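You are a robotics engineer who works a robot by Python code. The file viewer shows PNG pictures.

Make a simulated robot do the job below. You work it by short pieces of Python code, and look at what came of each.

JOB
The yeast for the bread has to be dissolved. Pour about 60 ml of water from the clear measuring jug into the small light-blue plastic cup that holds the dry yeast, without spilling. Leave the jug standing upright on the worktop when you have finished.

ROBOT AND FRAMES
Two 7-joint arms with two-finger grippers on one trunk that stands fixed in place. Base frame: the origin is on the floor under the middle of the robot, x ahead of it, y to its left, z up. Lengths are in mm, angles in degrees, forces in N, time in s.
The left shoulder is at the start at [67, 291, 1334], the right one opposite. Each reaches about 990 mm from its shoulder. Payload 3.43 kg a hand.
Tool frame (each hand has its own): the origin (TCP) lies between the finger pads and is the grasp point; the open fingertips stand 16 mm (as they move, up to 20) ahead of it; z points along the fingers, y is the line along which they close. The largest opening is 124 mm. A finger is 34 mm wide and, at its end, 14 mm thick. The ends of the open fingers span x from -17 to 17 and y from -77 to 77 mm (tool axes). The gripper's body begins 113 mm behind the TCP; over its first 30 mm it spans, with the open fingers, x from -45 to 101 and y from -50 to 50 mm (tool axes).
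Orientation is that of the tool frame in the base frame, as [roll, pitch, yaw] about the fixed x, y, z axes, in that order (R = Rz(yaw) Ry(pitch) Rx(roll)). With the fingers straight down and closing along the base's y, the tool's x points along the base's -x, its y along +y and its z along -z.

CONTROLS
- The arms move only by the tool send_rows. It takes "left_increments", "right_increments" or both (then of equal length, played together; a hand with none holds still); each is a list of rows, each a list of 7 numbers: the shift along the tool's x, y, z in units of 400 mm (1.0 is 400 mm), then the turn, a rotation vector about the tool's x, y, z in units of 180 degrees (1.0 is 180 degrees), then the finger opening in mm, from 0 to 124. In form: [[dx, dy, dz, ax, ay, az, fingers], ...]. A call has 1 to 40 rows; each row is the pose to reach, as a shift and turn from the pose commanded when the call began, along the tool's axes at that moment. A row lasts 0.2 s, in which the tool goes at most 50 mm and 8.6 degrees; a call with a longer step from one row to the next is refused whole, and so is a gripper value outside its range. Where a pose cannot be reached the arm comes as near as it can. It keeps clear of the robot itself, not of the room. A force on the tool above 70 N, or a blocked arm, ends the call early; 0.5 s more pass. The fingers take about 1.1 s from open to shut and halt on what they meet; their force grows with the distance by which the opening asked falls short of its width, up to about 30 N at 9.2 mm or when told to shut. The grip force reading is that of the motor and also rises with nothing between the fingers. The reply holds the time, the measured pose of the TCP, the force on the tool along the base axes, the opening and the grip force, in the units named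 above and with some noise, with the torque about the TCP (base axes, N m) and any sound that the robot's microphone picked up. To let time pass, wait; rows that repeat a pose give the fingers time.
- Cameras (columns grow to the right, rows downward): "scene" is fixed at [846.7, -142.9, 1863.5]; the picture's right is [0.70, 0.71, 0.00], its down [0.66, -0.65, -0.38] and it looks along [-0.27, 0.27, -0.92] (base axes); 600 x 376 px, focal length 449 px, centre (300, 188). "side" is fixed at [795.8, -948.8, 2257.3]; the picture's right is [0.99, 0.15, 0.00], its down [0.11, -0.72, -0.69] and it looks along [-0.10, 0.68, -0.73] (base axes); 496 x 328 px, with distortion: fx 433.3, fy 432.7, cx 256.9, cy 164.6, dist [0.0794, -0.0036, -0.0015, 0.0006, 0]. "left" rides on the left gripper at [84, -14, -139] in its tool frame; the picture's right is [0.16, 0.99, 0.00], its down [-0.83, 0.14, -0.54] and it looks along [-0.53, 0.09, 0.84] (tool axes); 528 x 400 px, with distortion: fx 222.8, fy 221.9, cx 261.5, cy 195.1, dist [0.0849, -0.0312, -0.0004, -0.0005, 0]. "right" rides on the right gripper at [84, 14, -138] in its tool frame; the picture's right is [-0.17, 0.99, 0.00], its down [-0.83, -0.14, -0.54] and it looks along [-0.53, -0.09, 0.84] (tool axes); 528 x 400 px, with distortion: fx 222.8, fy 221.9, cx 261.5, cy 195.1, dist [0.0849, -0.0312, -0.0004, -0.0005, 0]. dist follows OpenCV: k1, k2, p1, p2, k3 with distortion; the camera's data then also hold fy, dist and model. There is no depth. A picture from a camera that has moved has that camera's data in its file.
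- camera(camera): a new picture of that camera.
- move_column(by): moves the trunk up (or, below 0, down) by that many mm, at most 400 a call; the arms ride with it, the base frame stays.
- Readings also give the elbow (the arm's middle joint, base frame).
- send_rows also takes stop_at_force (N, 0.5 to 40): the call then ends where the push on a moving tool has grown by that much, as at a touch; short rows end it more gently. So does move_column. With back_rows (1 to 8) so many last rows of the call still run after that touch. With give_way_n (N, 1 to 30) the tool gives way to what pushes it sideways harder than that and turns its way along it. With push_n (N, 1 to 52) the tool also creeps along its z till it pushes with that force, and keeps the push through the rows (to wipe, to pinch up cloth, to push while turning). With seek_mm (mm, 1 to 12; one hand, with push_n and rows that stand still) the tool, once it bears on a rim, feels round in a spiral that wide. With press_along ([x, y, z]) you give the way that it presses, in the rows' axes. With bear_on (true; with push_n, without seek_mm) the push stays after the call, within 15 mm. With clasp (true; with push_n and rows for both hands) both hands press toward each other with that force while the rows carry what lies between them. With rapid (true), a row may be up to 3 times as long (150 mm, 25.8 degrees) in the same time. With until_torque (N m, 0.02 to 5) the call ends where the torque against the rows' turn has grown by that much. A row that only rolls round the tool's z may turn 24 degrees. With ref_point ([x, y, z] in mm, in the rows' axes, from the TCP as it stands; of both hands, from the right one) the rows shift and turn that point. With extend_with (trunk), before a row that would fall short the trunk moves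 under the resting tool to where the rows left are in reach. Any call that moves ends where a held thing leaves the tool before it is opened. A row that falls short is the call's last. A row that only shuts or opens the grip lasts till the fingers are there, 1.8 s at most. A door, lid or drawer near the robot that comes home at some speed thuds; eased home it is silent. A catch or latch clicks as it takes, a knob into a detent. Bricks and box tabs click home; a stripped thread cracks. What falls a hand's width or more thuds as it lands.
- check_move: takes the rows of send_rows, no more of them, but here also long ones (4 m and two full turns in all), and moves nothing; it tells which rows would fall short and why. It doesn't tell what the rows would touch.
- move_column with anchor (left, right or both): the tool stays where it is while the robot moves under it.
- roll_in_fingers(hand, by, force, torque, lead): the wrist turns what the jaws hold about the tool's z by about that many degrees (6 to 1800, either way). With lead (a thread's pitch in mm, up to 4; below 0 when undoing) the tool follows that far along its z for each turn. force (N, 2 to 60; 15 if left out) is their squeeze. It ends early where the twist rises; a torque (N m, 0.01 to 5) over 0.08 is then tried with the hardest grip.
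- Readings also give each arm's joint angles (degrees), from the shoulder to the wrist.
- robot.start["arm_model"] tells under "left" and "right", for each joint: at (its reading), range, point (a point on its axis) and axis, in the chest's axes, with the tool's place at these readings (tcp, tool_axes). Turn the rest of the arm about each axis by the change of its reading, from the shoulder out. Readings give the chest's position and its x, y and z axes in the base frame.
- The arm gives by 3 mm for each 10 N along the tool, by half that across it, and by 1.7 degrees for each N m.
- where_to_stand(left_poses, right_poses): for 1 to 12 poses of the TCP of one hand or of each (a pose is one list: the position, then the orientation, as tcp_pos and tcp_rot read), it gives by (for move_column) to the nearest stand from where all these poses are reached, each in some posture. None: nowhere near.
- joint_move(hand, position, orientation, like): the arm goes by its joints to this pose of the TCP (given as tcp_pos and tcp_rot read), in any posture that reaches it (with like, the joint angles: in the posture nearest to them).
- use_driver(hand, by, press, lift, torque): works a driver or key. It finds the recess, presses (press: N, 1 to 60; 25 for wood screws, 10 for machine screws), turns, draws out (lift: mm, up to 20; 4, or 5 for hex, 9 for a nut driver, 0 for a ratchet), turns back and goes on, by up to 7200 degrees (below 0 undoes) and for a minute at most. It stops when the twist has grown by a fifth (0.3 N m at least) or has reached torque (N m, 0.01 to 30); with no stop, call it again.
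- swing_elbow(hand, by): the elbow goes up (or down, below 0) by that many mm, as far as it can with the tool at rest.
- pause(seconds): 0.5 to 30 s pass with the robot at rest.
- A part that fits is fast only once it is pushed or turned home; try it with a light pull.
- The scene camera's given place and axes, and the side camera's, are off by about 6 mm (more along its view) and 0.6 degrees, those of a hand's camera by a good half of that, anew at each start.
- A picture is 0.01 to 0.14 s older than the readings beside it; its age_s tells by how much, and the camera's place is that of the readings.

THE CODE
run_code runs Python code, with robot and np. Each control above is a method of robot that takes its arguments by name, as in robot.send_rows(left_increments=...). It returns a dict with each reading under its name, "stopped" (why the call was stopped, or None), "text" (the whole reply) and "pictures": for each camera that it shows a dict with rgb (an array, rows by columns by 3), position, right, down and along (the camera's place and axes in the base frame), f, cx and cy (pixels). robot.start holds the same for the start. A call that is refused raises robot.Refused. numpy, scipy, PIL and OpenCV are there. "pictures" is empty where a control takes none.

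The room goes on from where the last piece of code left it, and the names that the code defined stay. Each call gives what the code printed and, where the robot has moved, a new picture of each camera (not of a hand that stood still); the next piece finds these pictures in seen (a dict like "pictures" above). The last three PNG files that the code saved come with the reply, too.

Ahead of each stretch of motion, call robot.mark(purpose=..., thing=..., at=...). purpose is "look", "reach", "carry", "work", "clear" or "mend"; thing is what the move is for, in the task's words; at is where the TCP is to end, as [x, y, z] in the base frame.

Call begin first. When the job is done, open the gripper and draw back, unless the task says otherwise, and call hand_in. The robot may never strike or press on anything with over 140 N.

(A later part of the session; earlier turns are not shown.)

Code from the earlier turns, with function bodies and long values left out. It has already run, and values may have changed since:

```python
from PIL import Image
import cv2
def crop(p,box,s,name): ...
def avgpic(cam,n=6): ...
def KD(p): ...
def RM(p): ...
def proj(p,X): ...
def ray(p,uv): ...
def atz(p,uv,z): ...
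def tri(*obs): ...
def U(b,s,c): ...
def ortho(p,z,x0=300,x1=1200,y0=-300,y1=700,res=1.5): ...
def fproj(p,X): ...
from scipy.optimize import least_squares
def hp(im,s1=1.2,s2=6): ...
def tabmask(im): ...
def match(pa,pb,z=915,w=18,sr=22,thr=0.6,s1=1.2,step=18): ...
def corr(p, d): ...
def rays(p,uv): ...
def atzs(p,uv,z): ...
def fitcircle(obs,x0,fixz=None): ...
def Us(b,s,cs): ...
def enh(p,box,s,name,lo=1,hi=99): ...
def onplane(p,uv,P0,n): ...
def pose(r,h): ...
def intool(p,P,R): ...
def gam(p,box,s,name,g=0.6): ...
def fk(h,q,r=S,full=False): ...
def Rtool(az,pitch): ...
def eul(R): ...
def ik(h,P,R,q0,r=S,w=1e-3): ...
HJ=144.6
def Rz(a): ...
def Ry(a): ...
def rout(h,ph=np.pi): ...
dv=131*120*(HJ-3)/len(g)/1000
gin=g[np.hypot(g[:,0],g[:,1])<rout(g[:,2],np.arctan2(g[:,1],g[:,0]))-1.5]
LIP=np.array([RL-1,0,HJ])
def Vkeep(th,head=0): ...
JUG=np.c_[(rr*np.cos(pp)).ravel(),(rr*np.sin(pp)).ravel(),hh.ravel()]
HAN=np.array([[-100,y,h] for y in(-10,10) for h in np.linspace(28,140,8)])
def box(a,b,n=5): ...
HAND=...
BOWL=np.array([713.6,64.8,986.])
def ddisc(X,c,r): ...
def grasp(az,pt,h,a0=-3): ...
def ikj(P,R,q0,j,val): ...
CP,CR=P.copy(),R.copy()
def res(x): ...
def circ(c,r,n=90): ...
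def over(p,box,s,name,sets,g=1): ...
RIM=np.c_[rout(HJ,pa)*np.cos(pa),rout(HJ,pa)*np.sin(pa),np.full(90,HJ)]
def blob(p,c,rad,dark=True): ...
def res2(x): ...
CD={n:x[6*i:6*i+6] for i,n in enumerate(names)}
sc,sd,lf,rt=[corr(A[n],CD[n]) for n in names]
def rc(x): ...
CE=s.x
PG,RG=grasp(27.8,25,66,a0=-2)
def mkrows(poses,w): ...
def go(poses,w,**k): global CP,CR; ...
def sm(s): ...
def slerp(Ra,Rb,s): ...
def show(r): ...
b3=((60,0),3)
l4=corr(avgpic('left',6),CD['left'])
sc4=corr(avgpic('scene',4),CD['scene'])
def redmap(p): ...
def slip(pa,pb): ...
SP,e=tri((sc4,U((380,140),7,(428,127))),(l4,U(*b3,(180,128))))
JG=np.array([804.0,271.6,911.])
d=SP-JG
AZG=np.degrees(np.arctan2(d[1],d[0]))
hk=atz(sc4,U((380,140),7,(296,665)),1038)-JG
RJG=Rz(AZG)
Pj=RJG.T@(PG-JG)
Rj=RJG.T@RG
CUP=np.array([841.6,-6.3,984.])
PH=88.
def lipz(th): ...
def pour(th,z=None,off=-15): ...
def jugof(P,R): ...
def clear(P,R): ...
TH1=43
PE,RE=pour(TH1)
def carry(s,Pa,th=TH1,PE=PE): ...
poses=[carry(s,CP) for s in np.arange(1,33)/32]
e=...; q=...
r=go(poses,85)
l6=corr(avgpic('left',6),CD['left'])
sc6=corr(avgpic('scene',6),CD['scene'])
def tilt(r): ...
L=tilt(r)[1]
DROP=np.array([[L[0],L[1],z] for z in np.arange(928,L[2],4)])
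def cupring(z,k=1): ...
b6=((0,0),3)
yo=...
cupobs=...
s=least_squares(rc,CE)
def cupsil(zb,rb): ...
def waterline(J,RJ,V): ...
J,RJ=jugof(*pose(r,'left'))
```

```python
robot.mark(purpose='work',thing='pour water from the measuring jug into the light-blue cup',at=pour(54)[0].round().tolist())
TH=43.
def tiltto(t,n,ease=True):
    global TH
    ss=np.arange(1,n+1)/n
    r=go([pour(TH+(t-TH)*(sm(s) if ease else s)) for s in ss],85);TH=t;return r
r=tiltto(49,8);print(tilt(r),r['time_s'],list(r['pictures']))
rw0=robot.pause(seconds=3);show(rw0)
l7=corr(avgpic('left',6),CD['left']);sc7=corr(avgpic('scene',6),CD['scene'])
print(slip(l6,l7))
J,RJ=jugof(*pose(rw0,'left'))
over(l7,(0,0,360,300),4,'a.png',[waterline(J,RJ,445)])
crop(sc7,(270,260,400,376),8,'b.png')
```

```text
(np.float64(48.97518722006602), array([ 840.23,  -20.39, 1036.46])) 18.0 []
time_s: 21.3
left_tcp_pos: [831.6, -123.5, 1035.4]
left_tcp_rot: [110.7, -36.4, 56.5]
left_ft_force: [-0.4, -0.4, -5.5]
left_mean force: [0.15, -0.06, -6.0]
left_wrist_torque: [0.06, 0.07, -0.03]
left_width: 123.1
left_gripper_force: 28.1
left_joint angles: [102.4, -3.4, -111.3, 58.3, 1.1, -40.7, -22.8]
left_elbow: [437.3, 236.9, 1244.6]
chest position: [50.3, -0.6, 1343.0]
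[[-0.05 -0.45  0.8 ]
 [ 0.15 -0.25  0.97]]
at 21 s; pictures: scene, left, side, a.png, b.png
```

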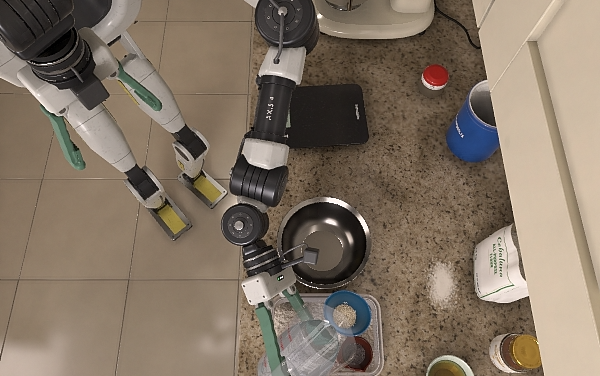

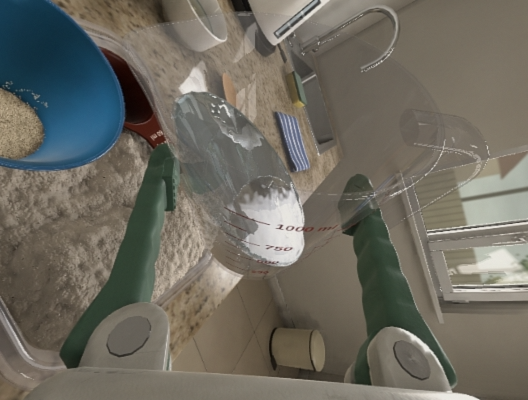

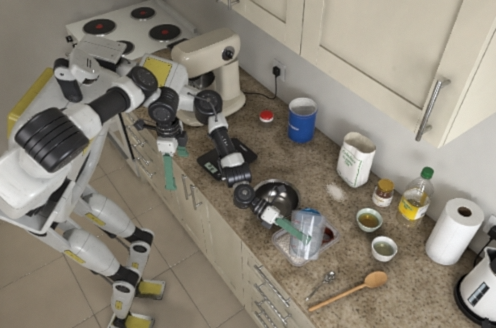

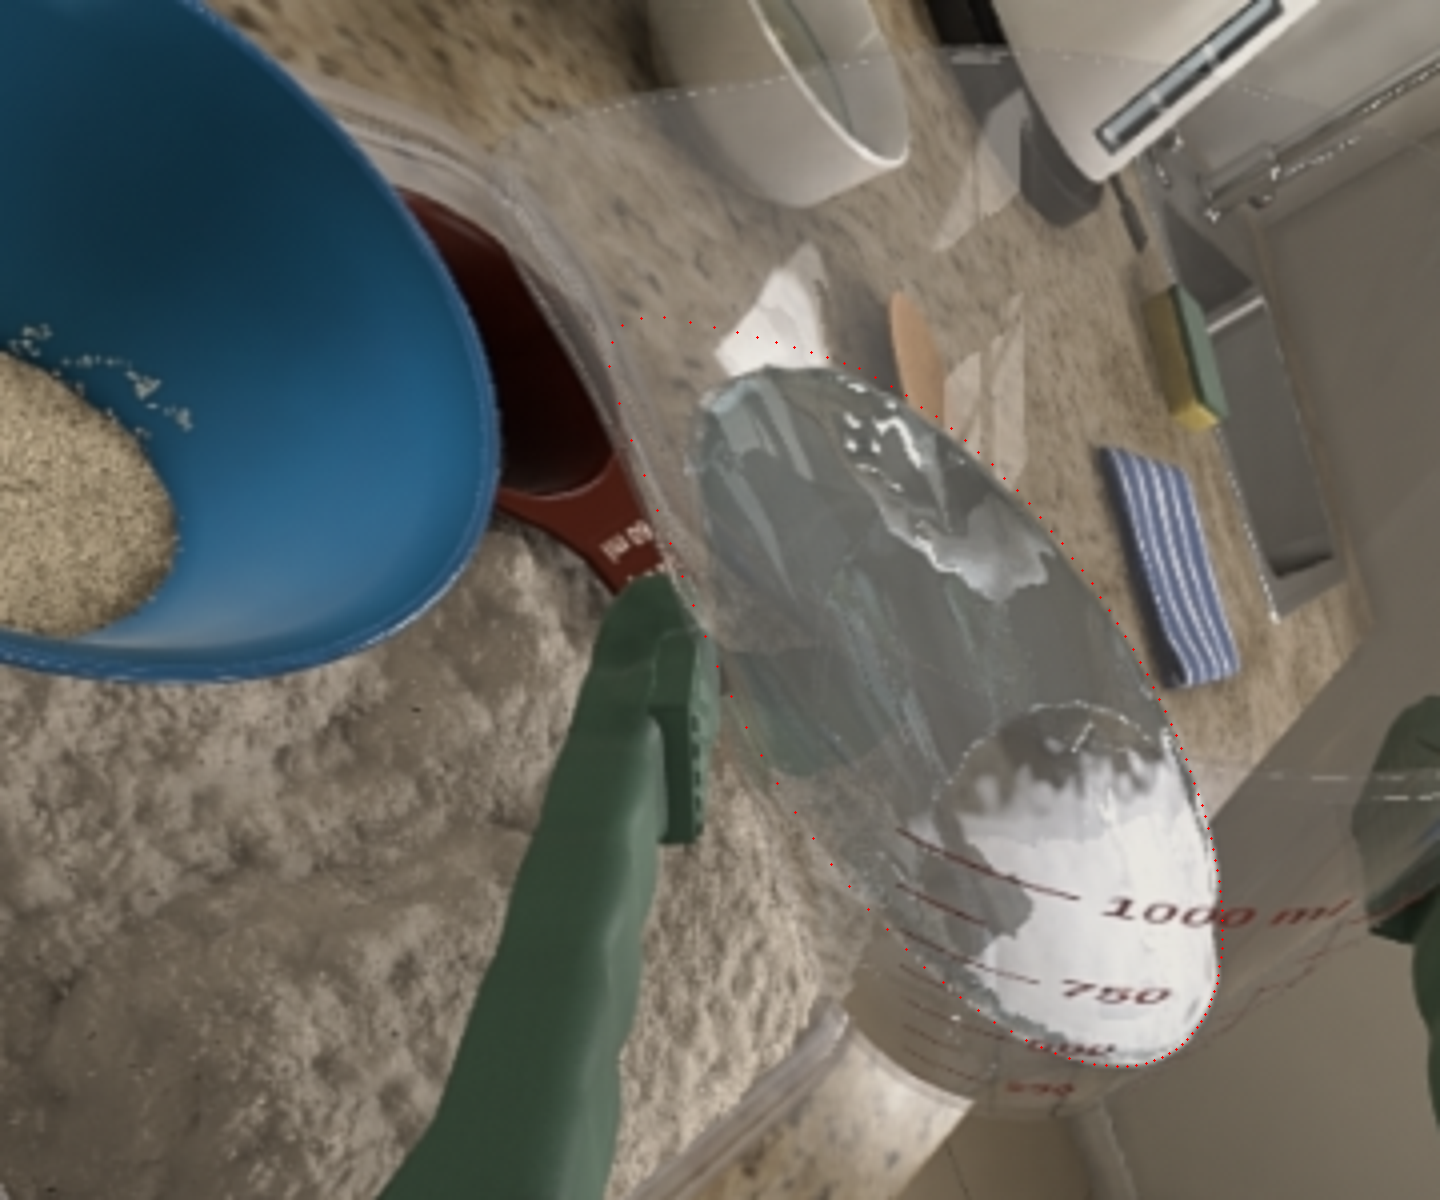

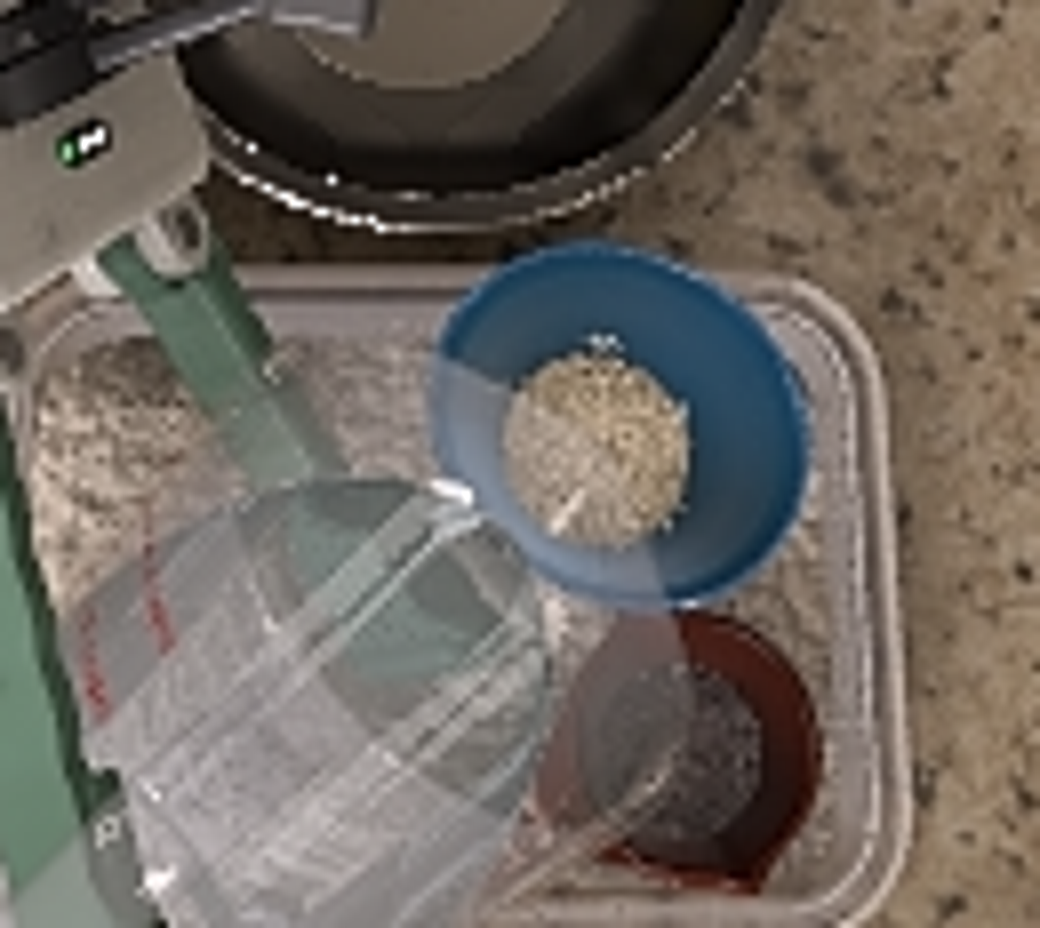

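```python
_p=pour
def pour(th,z=None,off=None):
    return _p(th,z,-15+3*np.clip((th-49)/3,0,1) if off is None else off)
def sense(p):
    f=p['rgb'].astype(np.float32);m=np.zeros(f.shape[:2],np.uint8)
    cv2.fillPoly(m,[np.array([(5,15),(50,15),(80,50),(100,85),(100,125),(62,125),(58,88),(30,72),(5,68)])],1)
    blue=cv2.morphologyEx(((f[...,2]-f[...,0])>20).astype(np.uint8),cv2.MORPH_CLOSE,np.ones((25,25),np.uint8));m&=cv2.erode(blue,np.ones((17,17),np.uint8))
    g_=cv2.GaussianBlur(f[...,0],(0,0),1)-cv2.GaussianBlur(f[...,0],(0,0),3)
    return np.percentile(np.abs(g_[m>0]),99),f[125:145,2:16].mean((0,1))
base=sense(seen['left']);print(base)
LOG=[]
def snap(r):
    c=robot.camera(camera='left');p=corr(c['pictures']['left'],CD['left']);s_=sense(p)
    LOG.append((r['time_s'],TH,p));print(r['time_s'],c.get('time_s'),TH,round(tilt(r)[0],2),tilt(r)[1],s_,r['left_ft_force'],[l for l in r['text'].split('\n') if 'sound' in l or 'hear' in l]);return s_
for t,n in [(52,7),(53,4),(54,4),(55,4),(56,4),(57,4)]:
    r=tiltto(t,n);s_=snap(r)
    if r['stopped'] or s_[0]>max(2.5,1.8*base[0]) or np.abs(s_[1]-base[1]).max()>14: break
crop(LOG[-1][2],(0,0,360,300),4,'a.png')
```

```text
(np.float32(0.78534067), array([156.01, 140.55, 114.43], dtype=float32))
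22.9 None 52 51.79 [ 840.97  -18.76 1030.87] (np.float32(0.8553493), array([156.94, 141.16, 114.42], dtype=float32)) [0.5, -0.3, -6.8] []
24.2 None 53 53.21 [ 841.02  -18.79 1028.  ] (np.float32(1.8767859), array([142.46, 127.34, 102.32], dtype=float32)) [0.6, 0.1, -5.4] []
25.9 None 54 53.98 [ 840.73  -18.42 1025.42] (np.float32(14.029224), array([136.59, 122.4 ,  98.41], dtype=float32)) [0.2, 0.2, -6.3] []
at 27 s; pictures: scene, left, side, a.png
```

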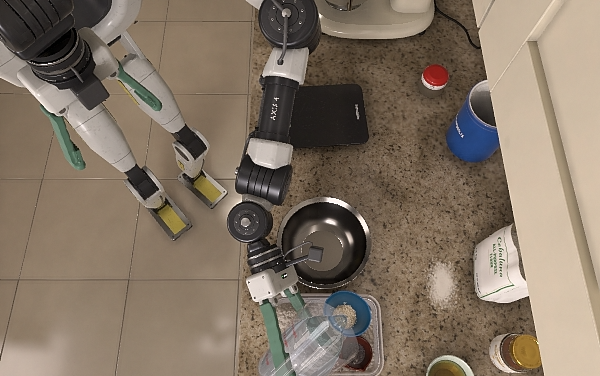

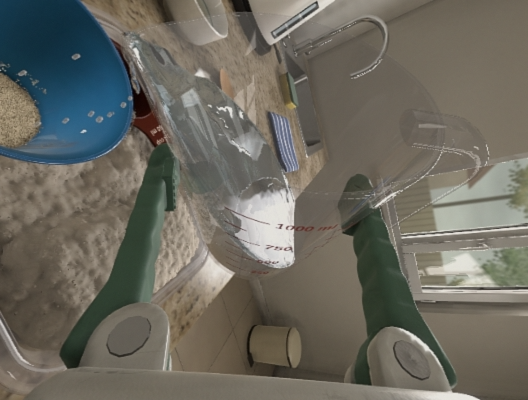

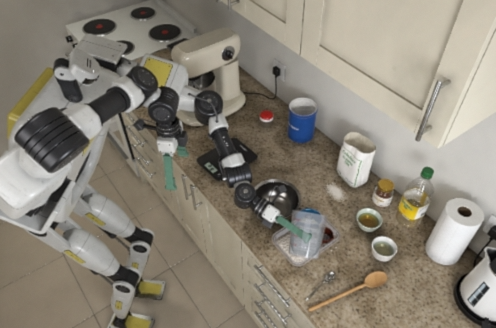

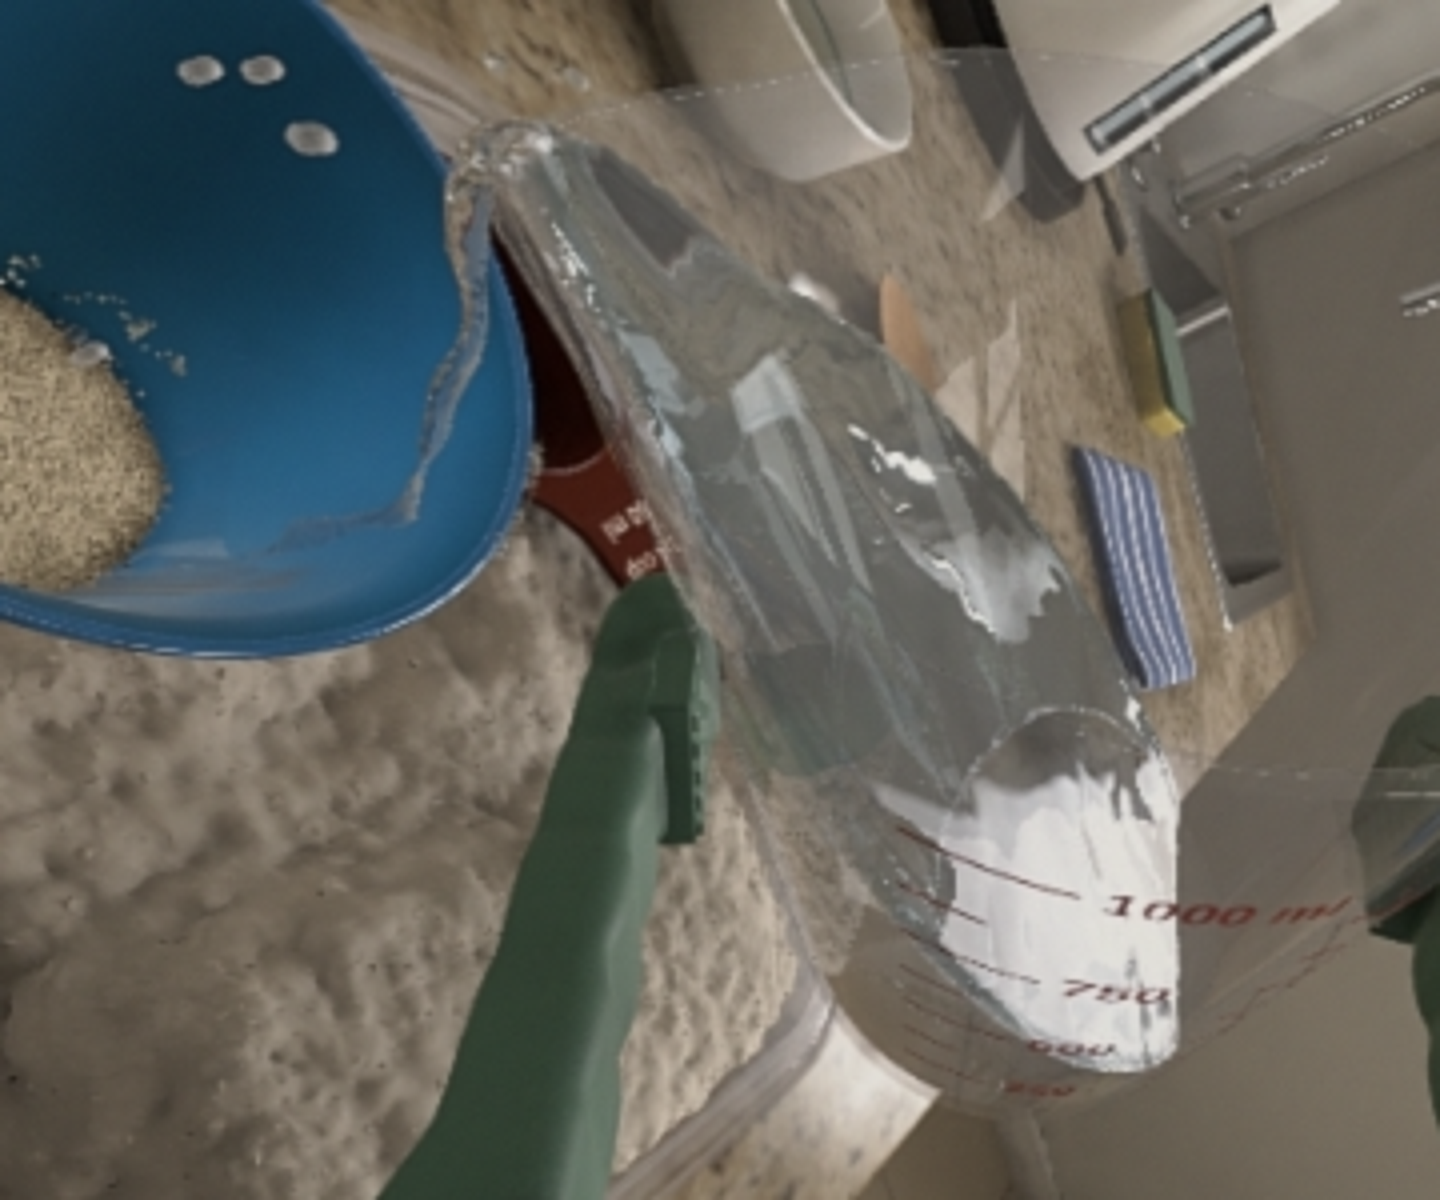

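```python
prev=seen['left']
snap(r)
poses=[_p(54+1.8*sm((s-0.25)/0.75),lipz(54+1.8*sm((s-0.25)/0.75))-4*sm(s),-12+15*sm(s/0.85)) for s in np.arange(1,8)/7]
r=go(poses,85);TH=55.8
def pour(th): return _p(th,lipz(th)-4,3)
snap(r)
for i in range(2):
    r=robot.pause(seconds=0.6);snap(r)
def montage(ps,name,box=(0,0,200,190),s=3,cols=2):
    ims=[np.array(Image.fromarray(p['rgb']).crop(box).resize(((box[2]-box[0])*s,(box[3]-box[1])*s),Image.BICUBIC)) for p in ps]
    while len(ims)%cols: ims.append(ims[0]*0)
    Image.fromarray(np.vstack([np.hstack(ims[i:i+cols]) for i in range(0,len(ims),cols)])).save(name)
montage([l[2] for l in LOG[-4:]],'a.png')
```

```text
25.9 None 54 53.98 [ 840.73  -18.42 1025.42] (np.float32(33.27493), array([130.05, 124.07, 105.49], dtype=float32)) [0.2, 0.2, -6.3] []
33.2 None 55.8 55.54 [ 842.29   -4.27 1017.34] (np.float32(38.833084), array([71.35, 71.89, 67.21], dtype=float32)) [0.5, -0.7, -6.2] []
34.5 None 55.8 55.45 [ 842.2    -4.35 1017.7 ] (np.float32(28.419773), array([84.19, 84.11, 76.93], dtype=float32)) [0.9, 0.5, -6.5] []
35.7 None 55.8 55.45 [ 842.2    -4.25 1017.6 ] (np.float32(28.988115), array([107.31, 106.24,  95.53], dtype=float32)) [-0.2, 0.6, -5.6] []
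at 36 s; pictures: scene, left, side, a.png
```

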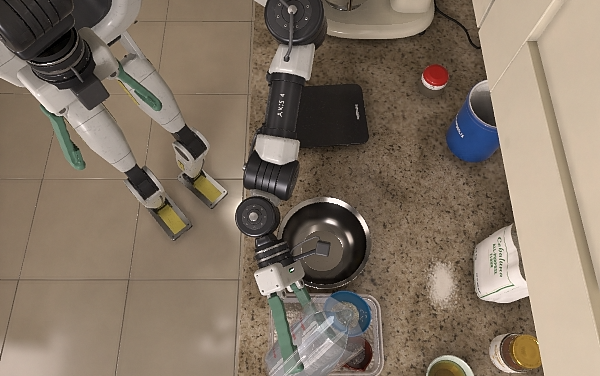

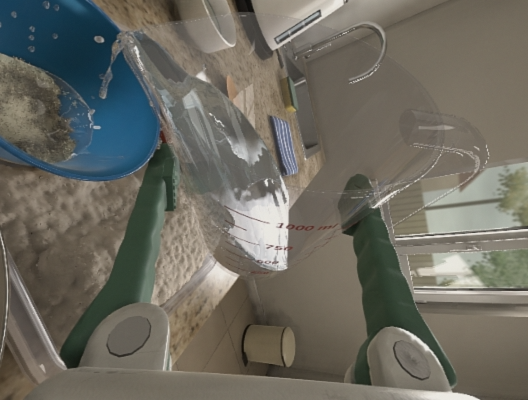

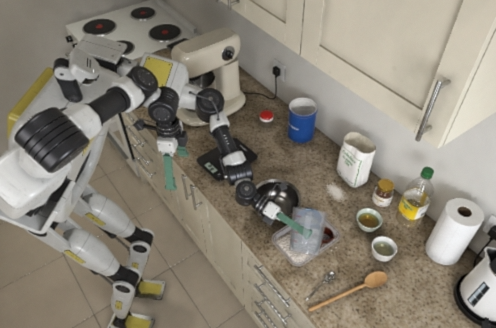

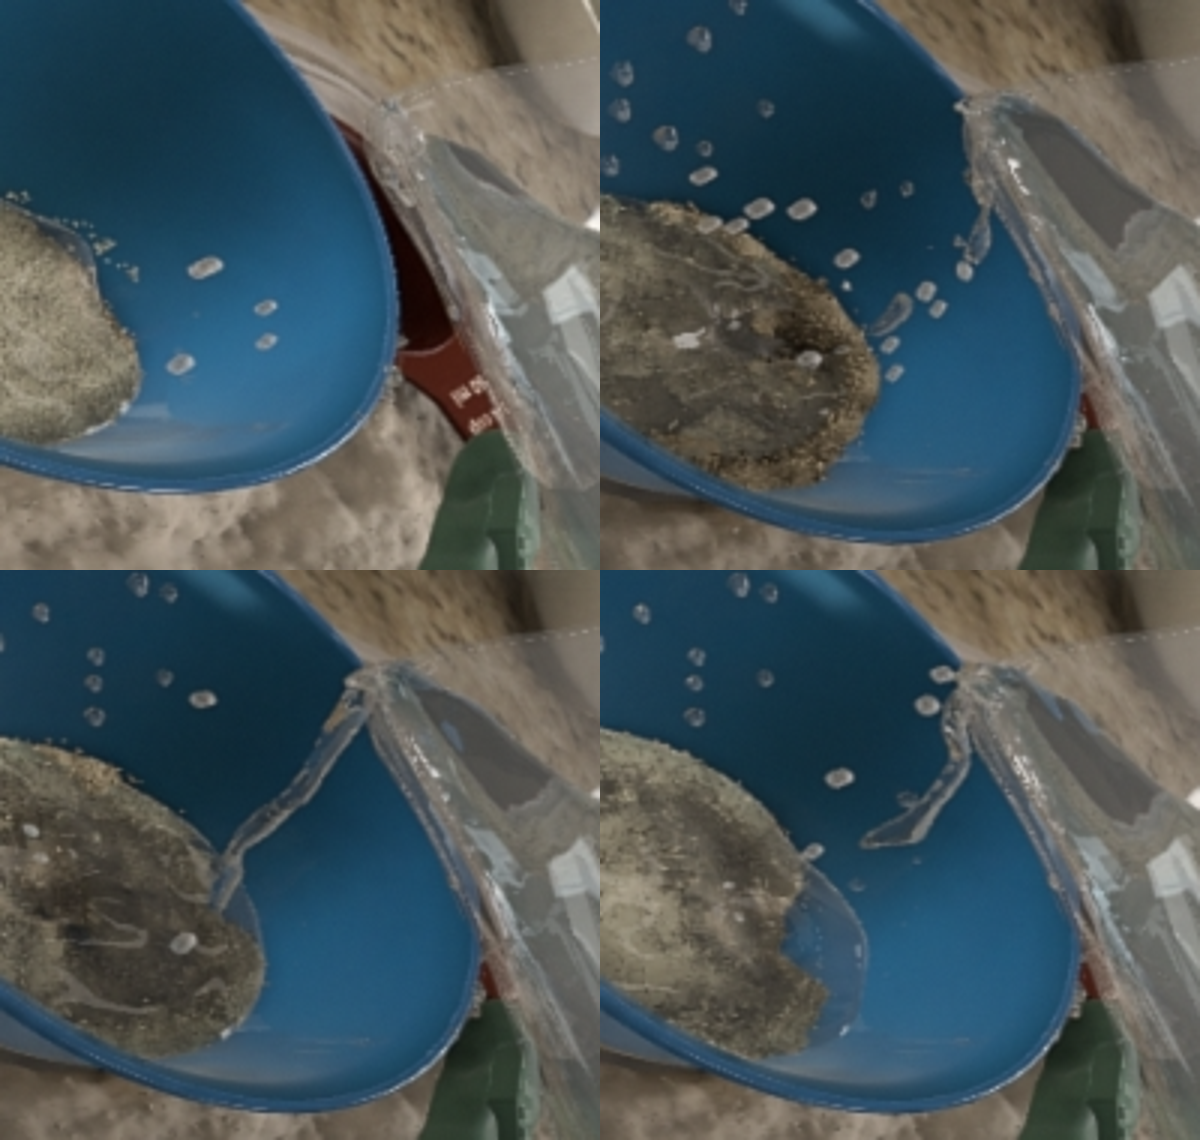

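```python
def pour(th): return _p(th,lipz(th)-4,3)
prev=seen['left']
r=tiltto(49,6);snap(r)
rw1=robot.pause(seconds=3);show(rw1)
l8=corr(avgpic('left',3),CD['left']);sc8=corr(avgpic('scene',3),CD['scene'])
def cupab(z): k=(z-927.2)/(985.5-927.2);return 23.6+(44.8-23.6)*k,23.6+(39.7-23.6)*k
def cupin(z):
    a=np.linspace(0,2*np.pi,120);A_,B_=cupab(z);return np.c_[A_*np.cos(a),B_*np.sin(a),0*a]@Rz(16).T+[841.5,-6.1,z]
def cupV(z,z0=927.2): zs=np.linspace(z0,z,200);a,b=cupab(zs);return np.pi*np.mean(a*b)*(z-z0)/1000
print([(z,round(cupV(z),1)) for z in (915,920,940,945,950,955)],slip(l7,l8))
over(l8,(0,0,200,200),5,'a.png',[cupin(z) for z in (945,950,955,985.5)])
over(sc8,(310,280,385,350),14,'b.png',[cupin(z) for z in (945,955,985.5)])
J,RJ=jugof(*pose(rw1,'left'))
over(l8,(0,0,360,300),4,'c.png',[waterline(J,RJ,445),waterline(J,RJ,385)])
```

```text
42.3 None 49 48.89 [ 841.45   -3.7  1033.28] (np.float32(22.609747), array([113.22, 107.05,  92.05], dtype=float32)) [0.3, 0.4, -5.9] []
time_s: 46.0
left_tcp_pos: [832.6, -106.6, 1032.2]
left_tcp_rot: [110.9, -36.2, 56.3]
left_ft_force: [-0.7, 1.2, -5.8]
left_mean force: [0.01, 0.06, -5.6]
left_wrist_torque: [0.09, 0.01, 0.02]
left_width: 123.1
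left_gripper_force: 28.0
left_joint angles: [103.0, -1.1, -112.7, 60.6, 1.8, -40.4, -21.9]
left_elbow: [443.8, 251.6, 1250.5]
chest position: [50.2, -0.6, 1343.2]
[(915, np.float64(-18.0)), (920, np.float64(-11.4)), (940, np.float64(26.5)), (945, np.float64(39.3)), (950, np.float64(53.5)), (955, np.float64(69.2))] [[ 0.35 -2.15  0.88]
 [ 0.25 -0.95  0.97]]
at 46 s; pictures: scene, left, side, a.png, b.png, c.png
```

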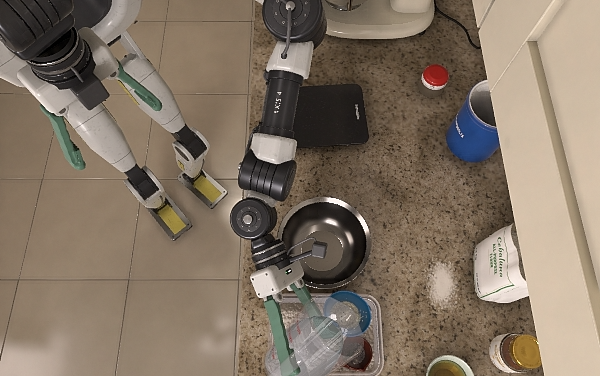

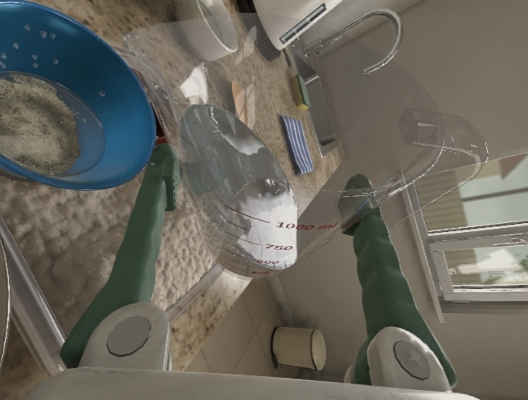

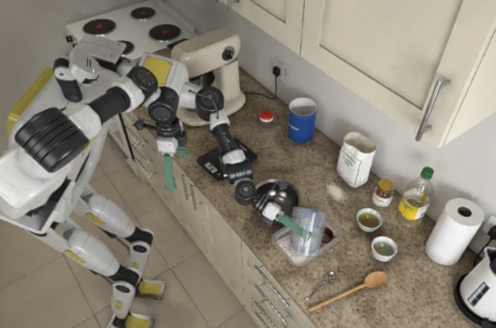

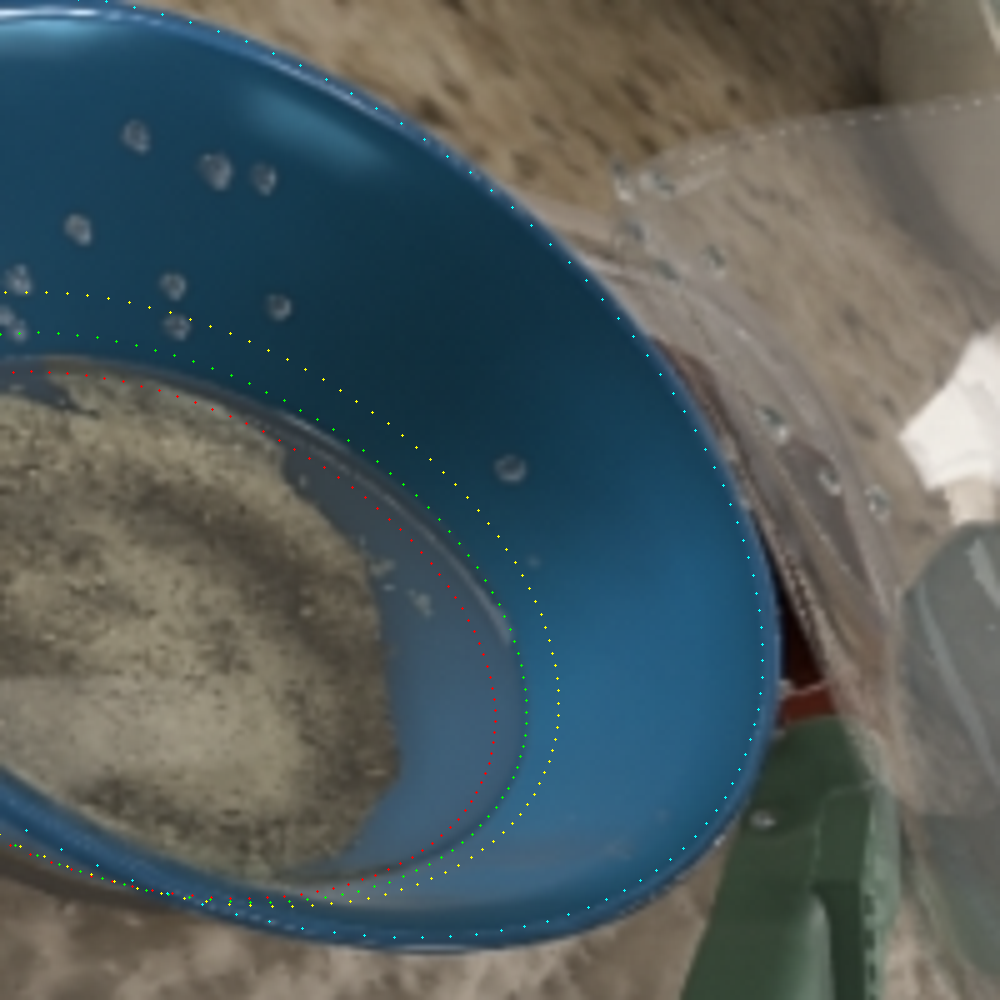

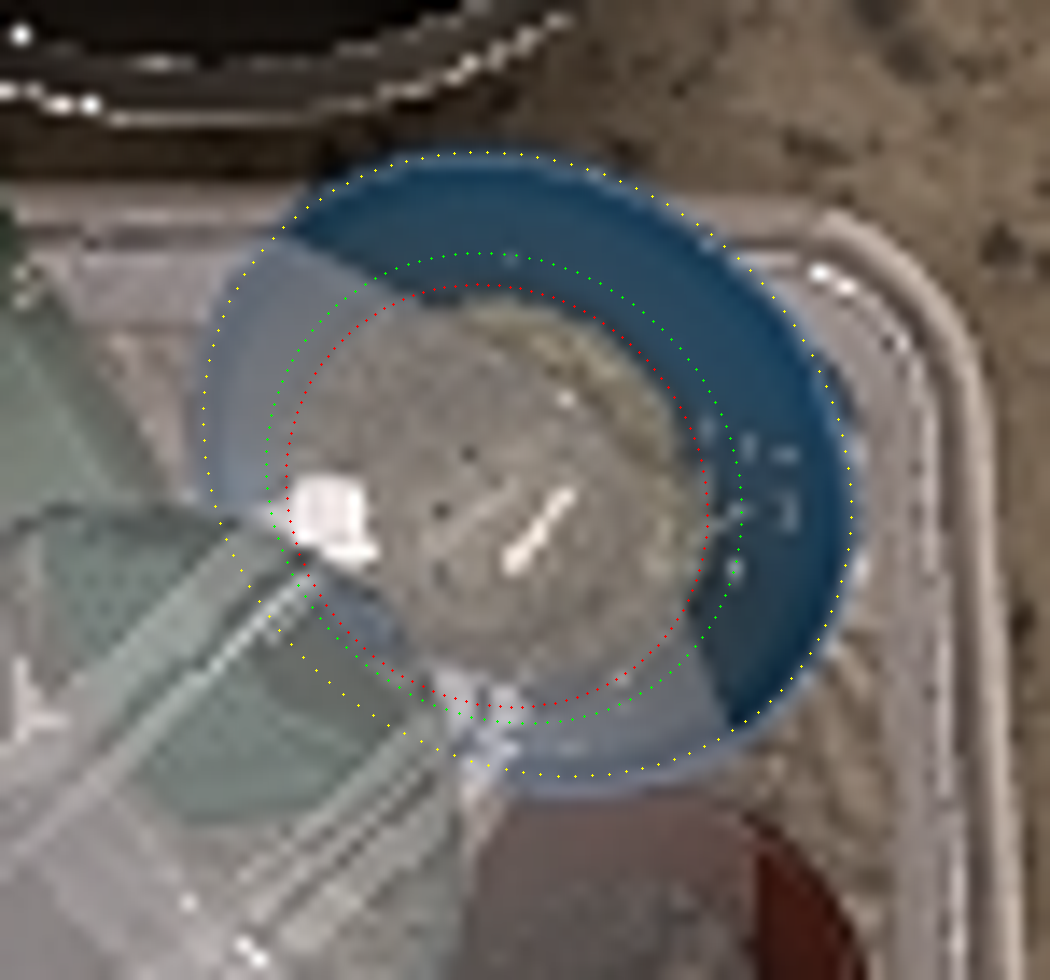

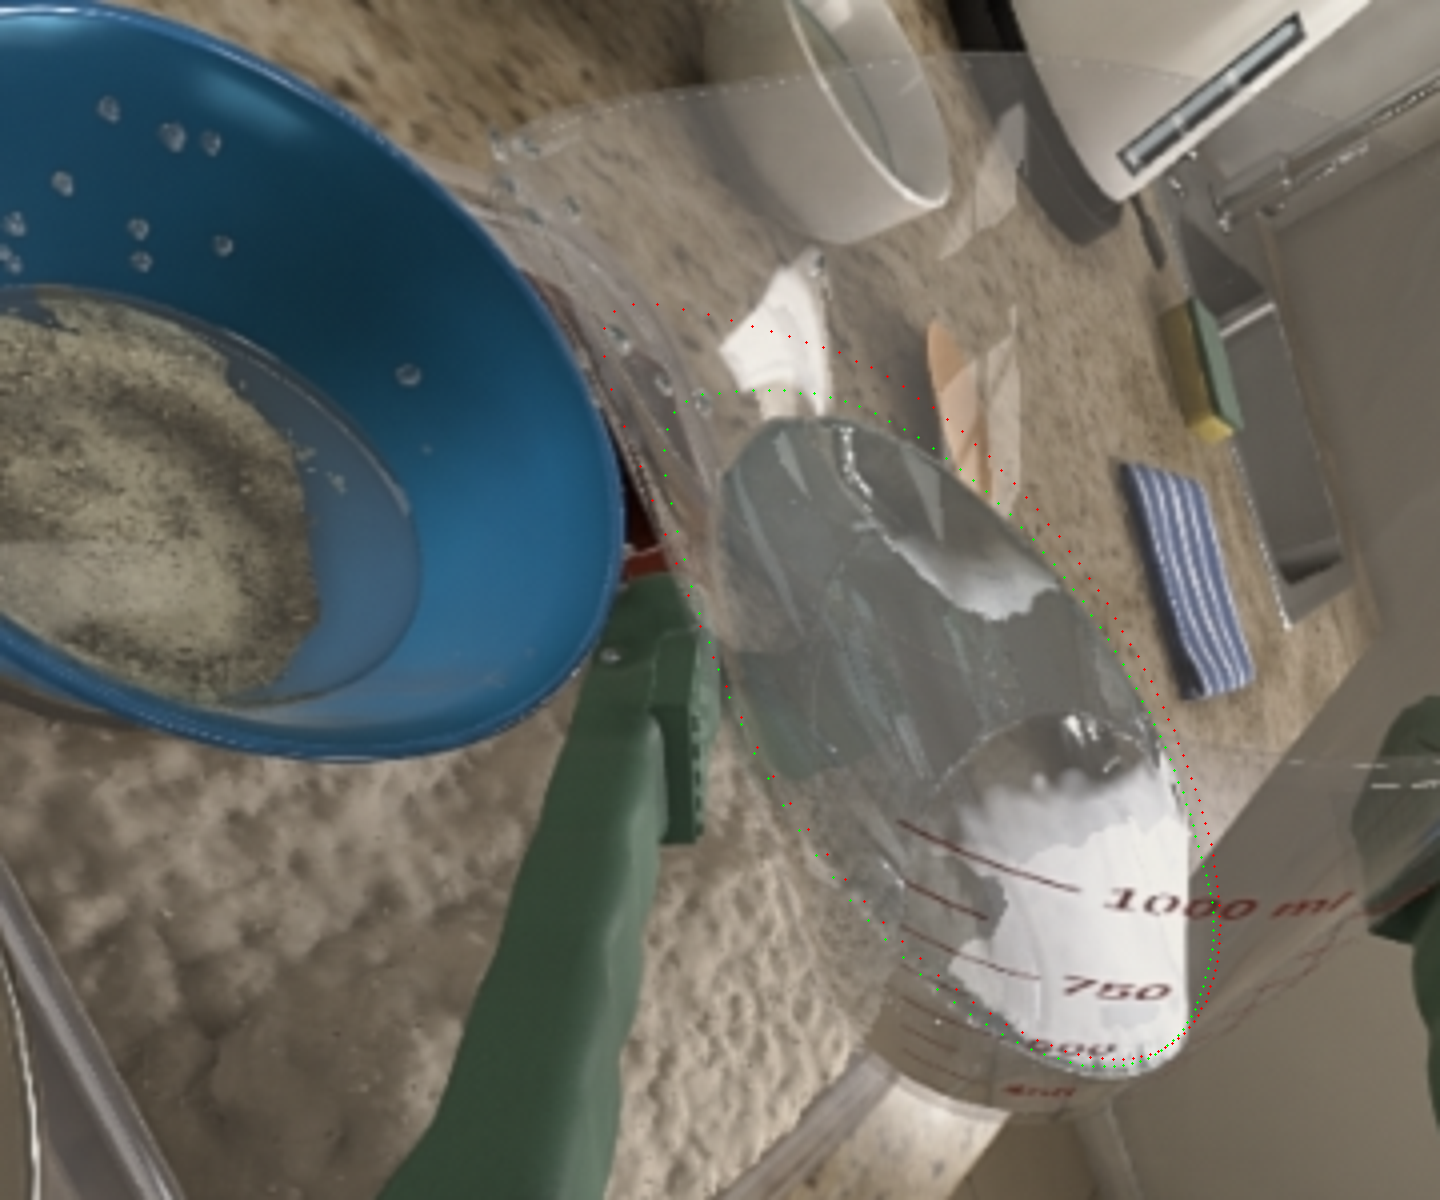

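```python
l8=corr(avgpic('left',6),CD['left'])
def sharp(p,box,s,name):
    f=p['rgb'].astype(np.float32);f=np.clip(f+2.0*(f-cv2.GaussianBlur(f,(0,0),5)),0,255).astype(np.uint8)
    Image.fromarray(f).crop(box).resize(((box[2]-box[0])*s,(box[3]-box[1])*s),Image.BICUBIC).save(name)
for p,n in [(l4,'a.png'),(l7,'b.png'),(l8,'c.png')]: sharp(p,(100,0,460,300),4,n)
```

```text
at 46 s; pictures: a.png, b.png, c.png
```

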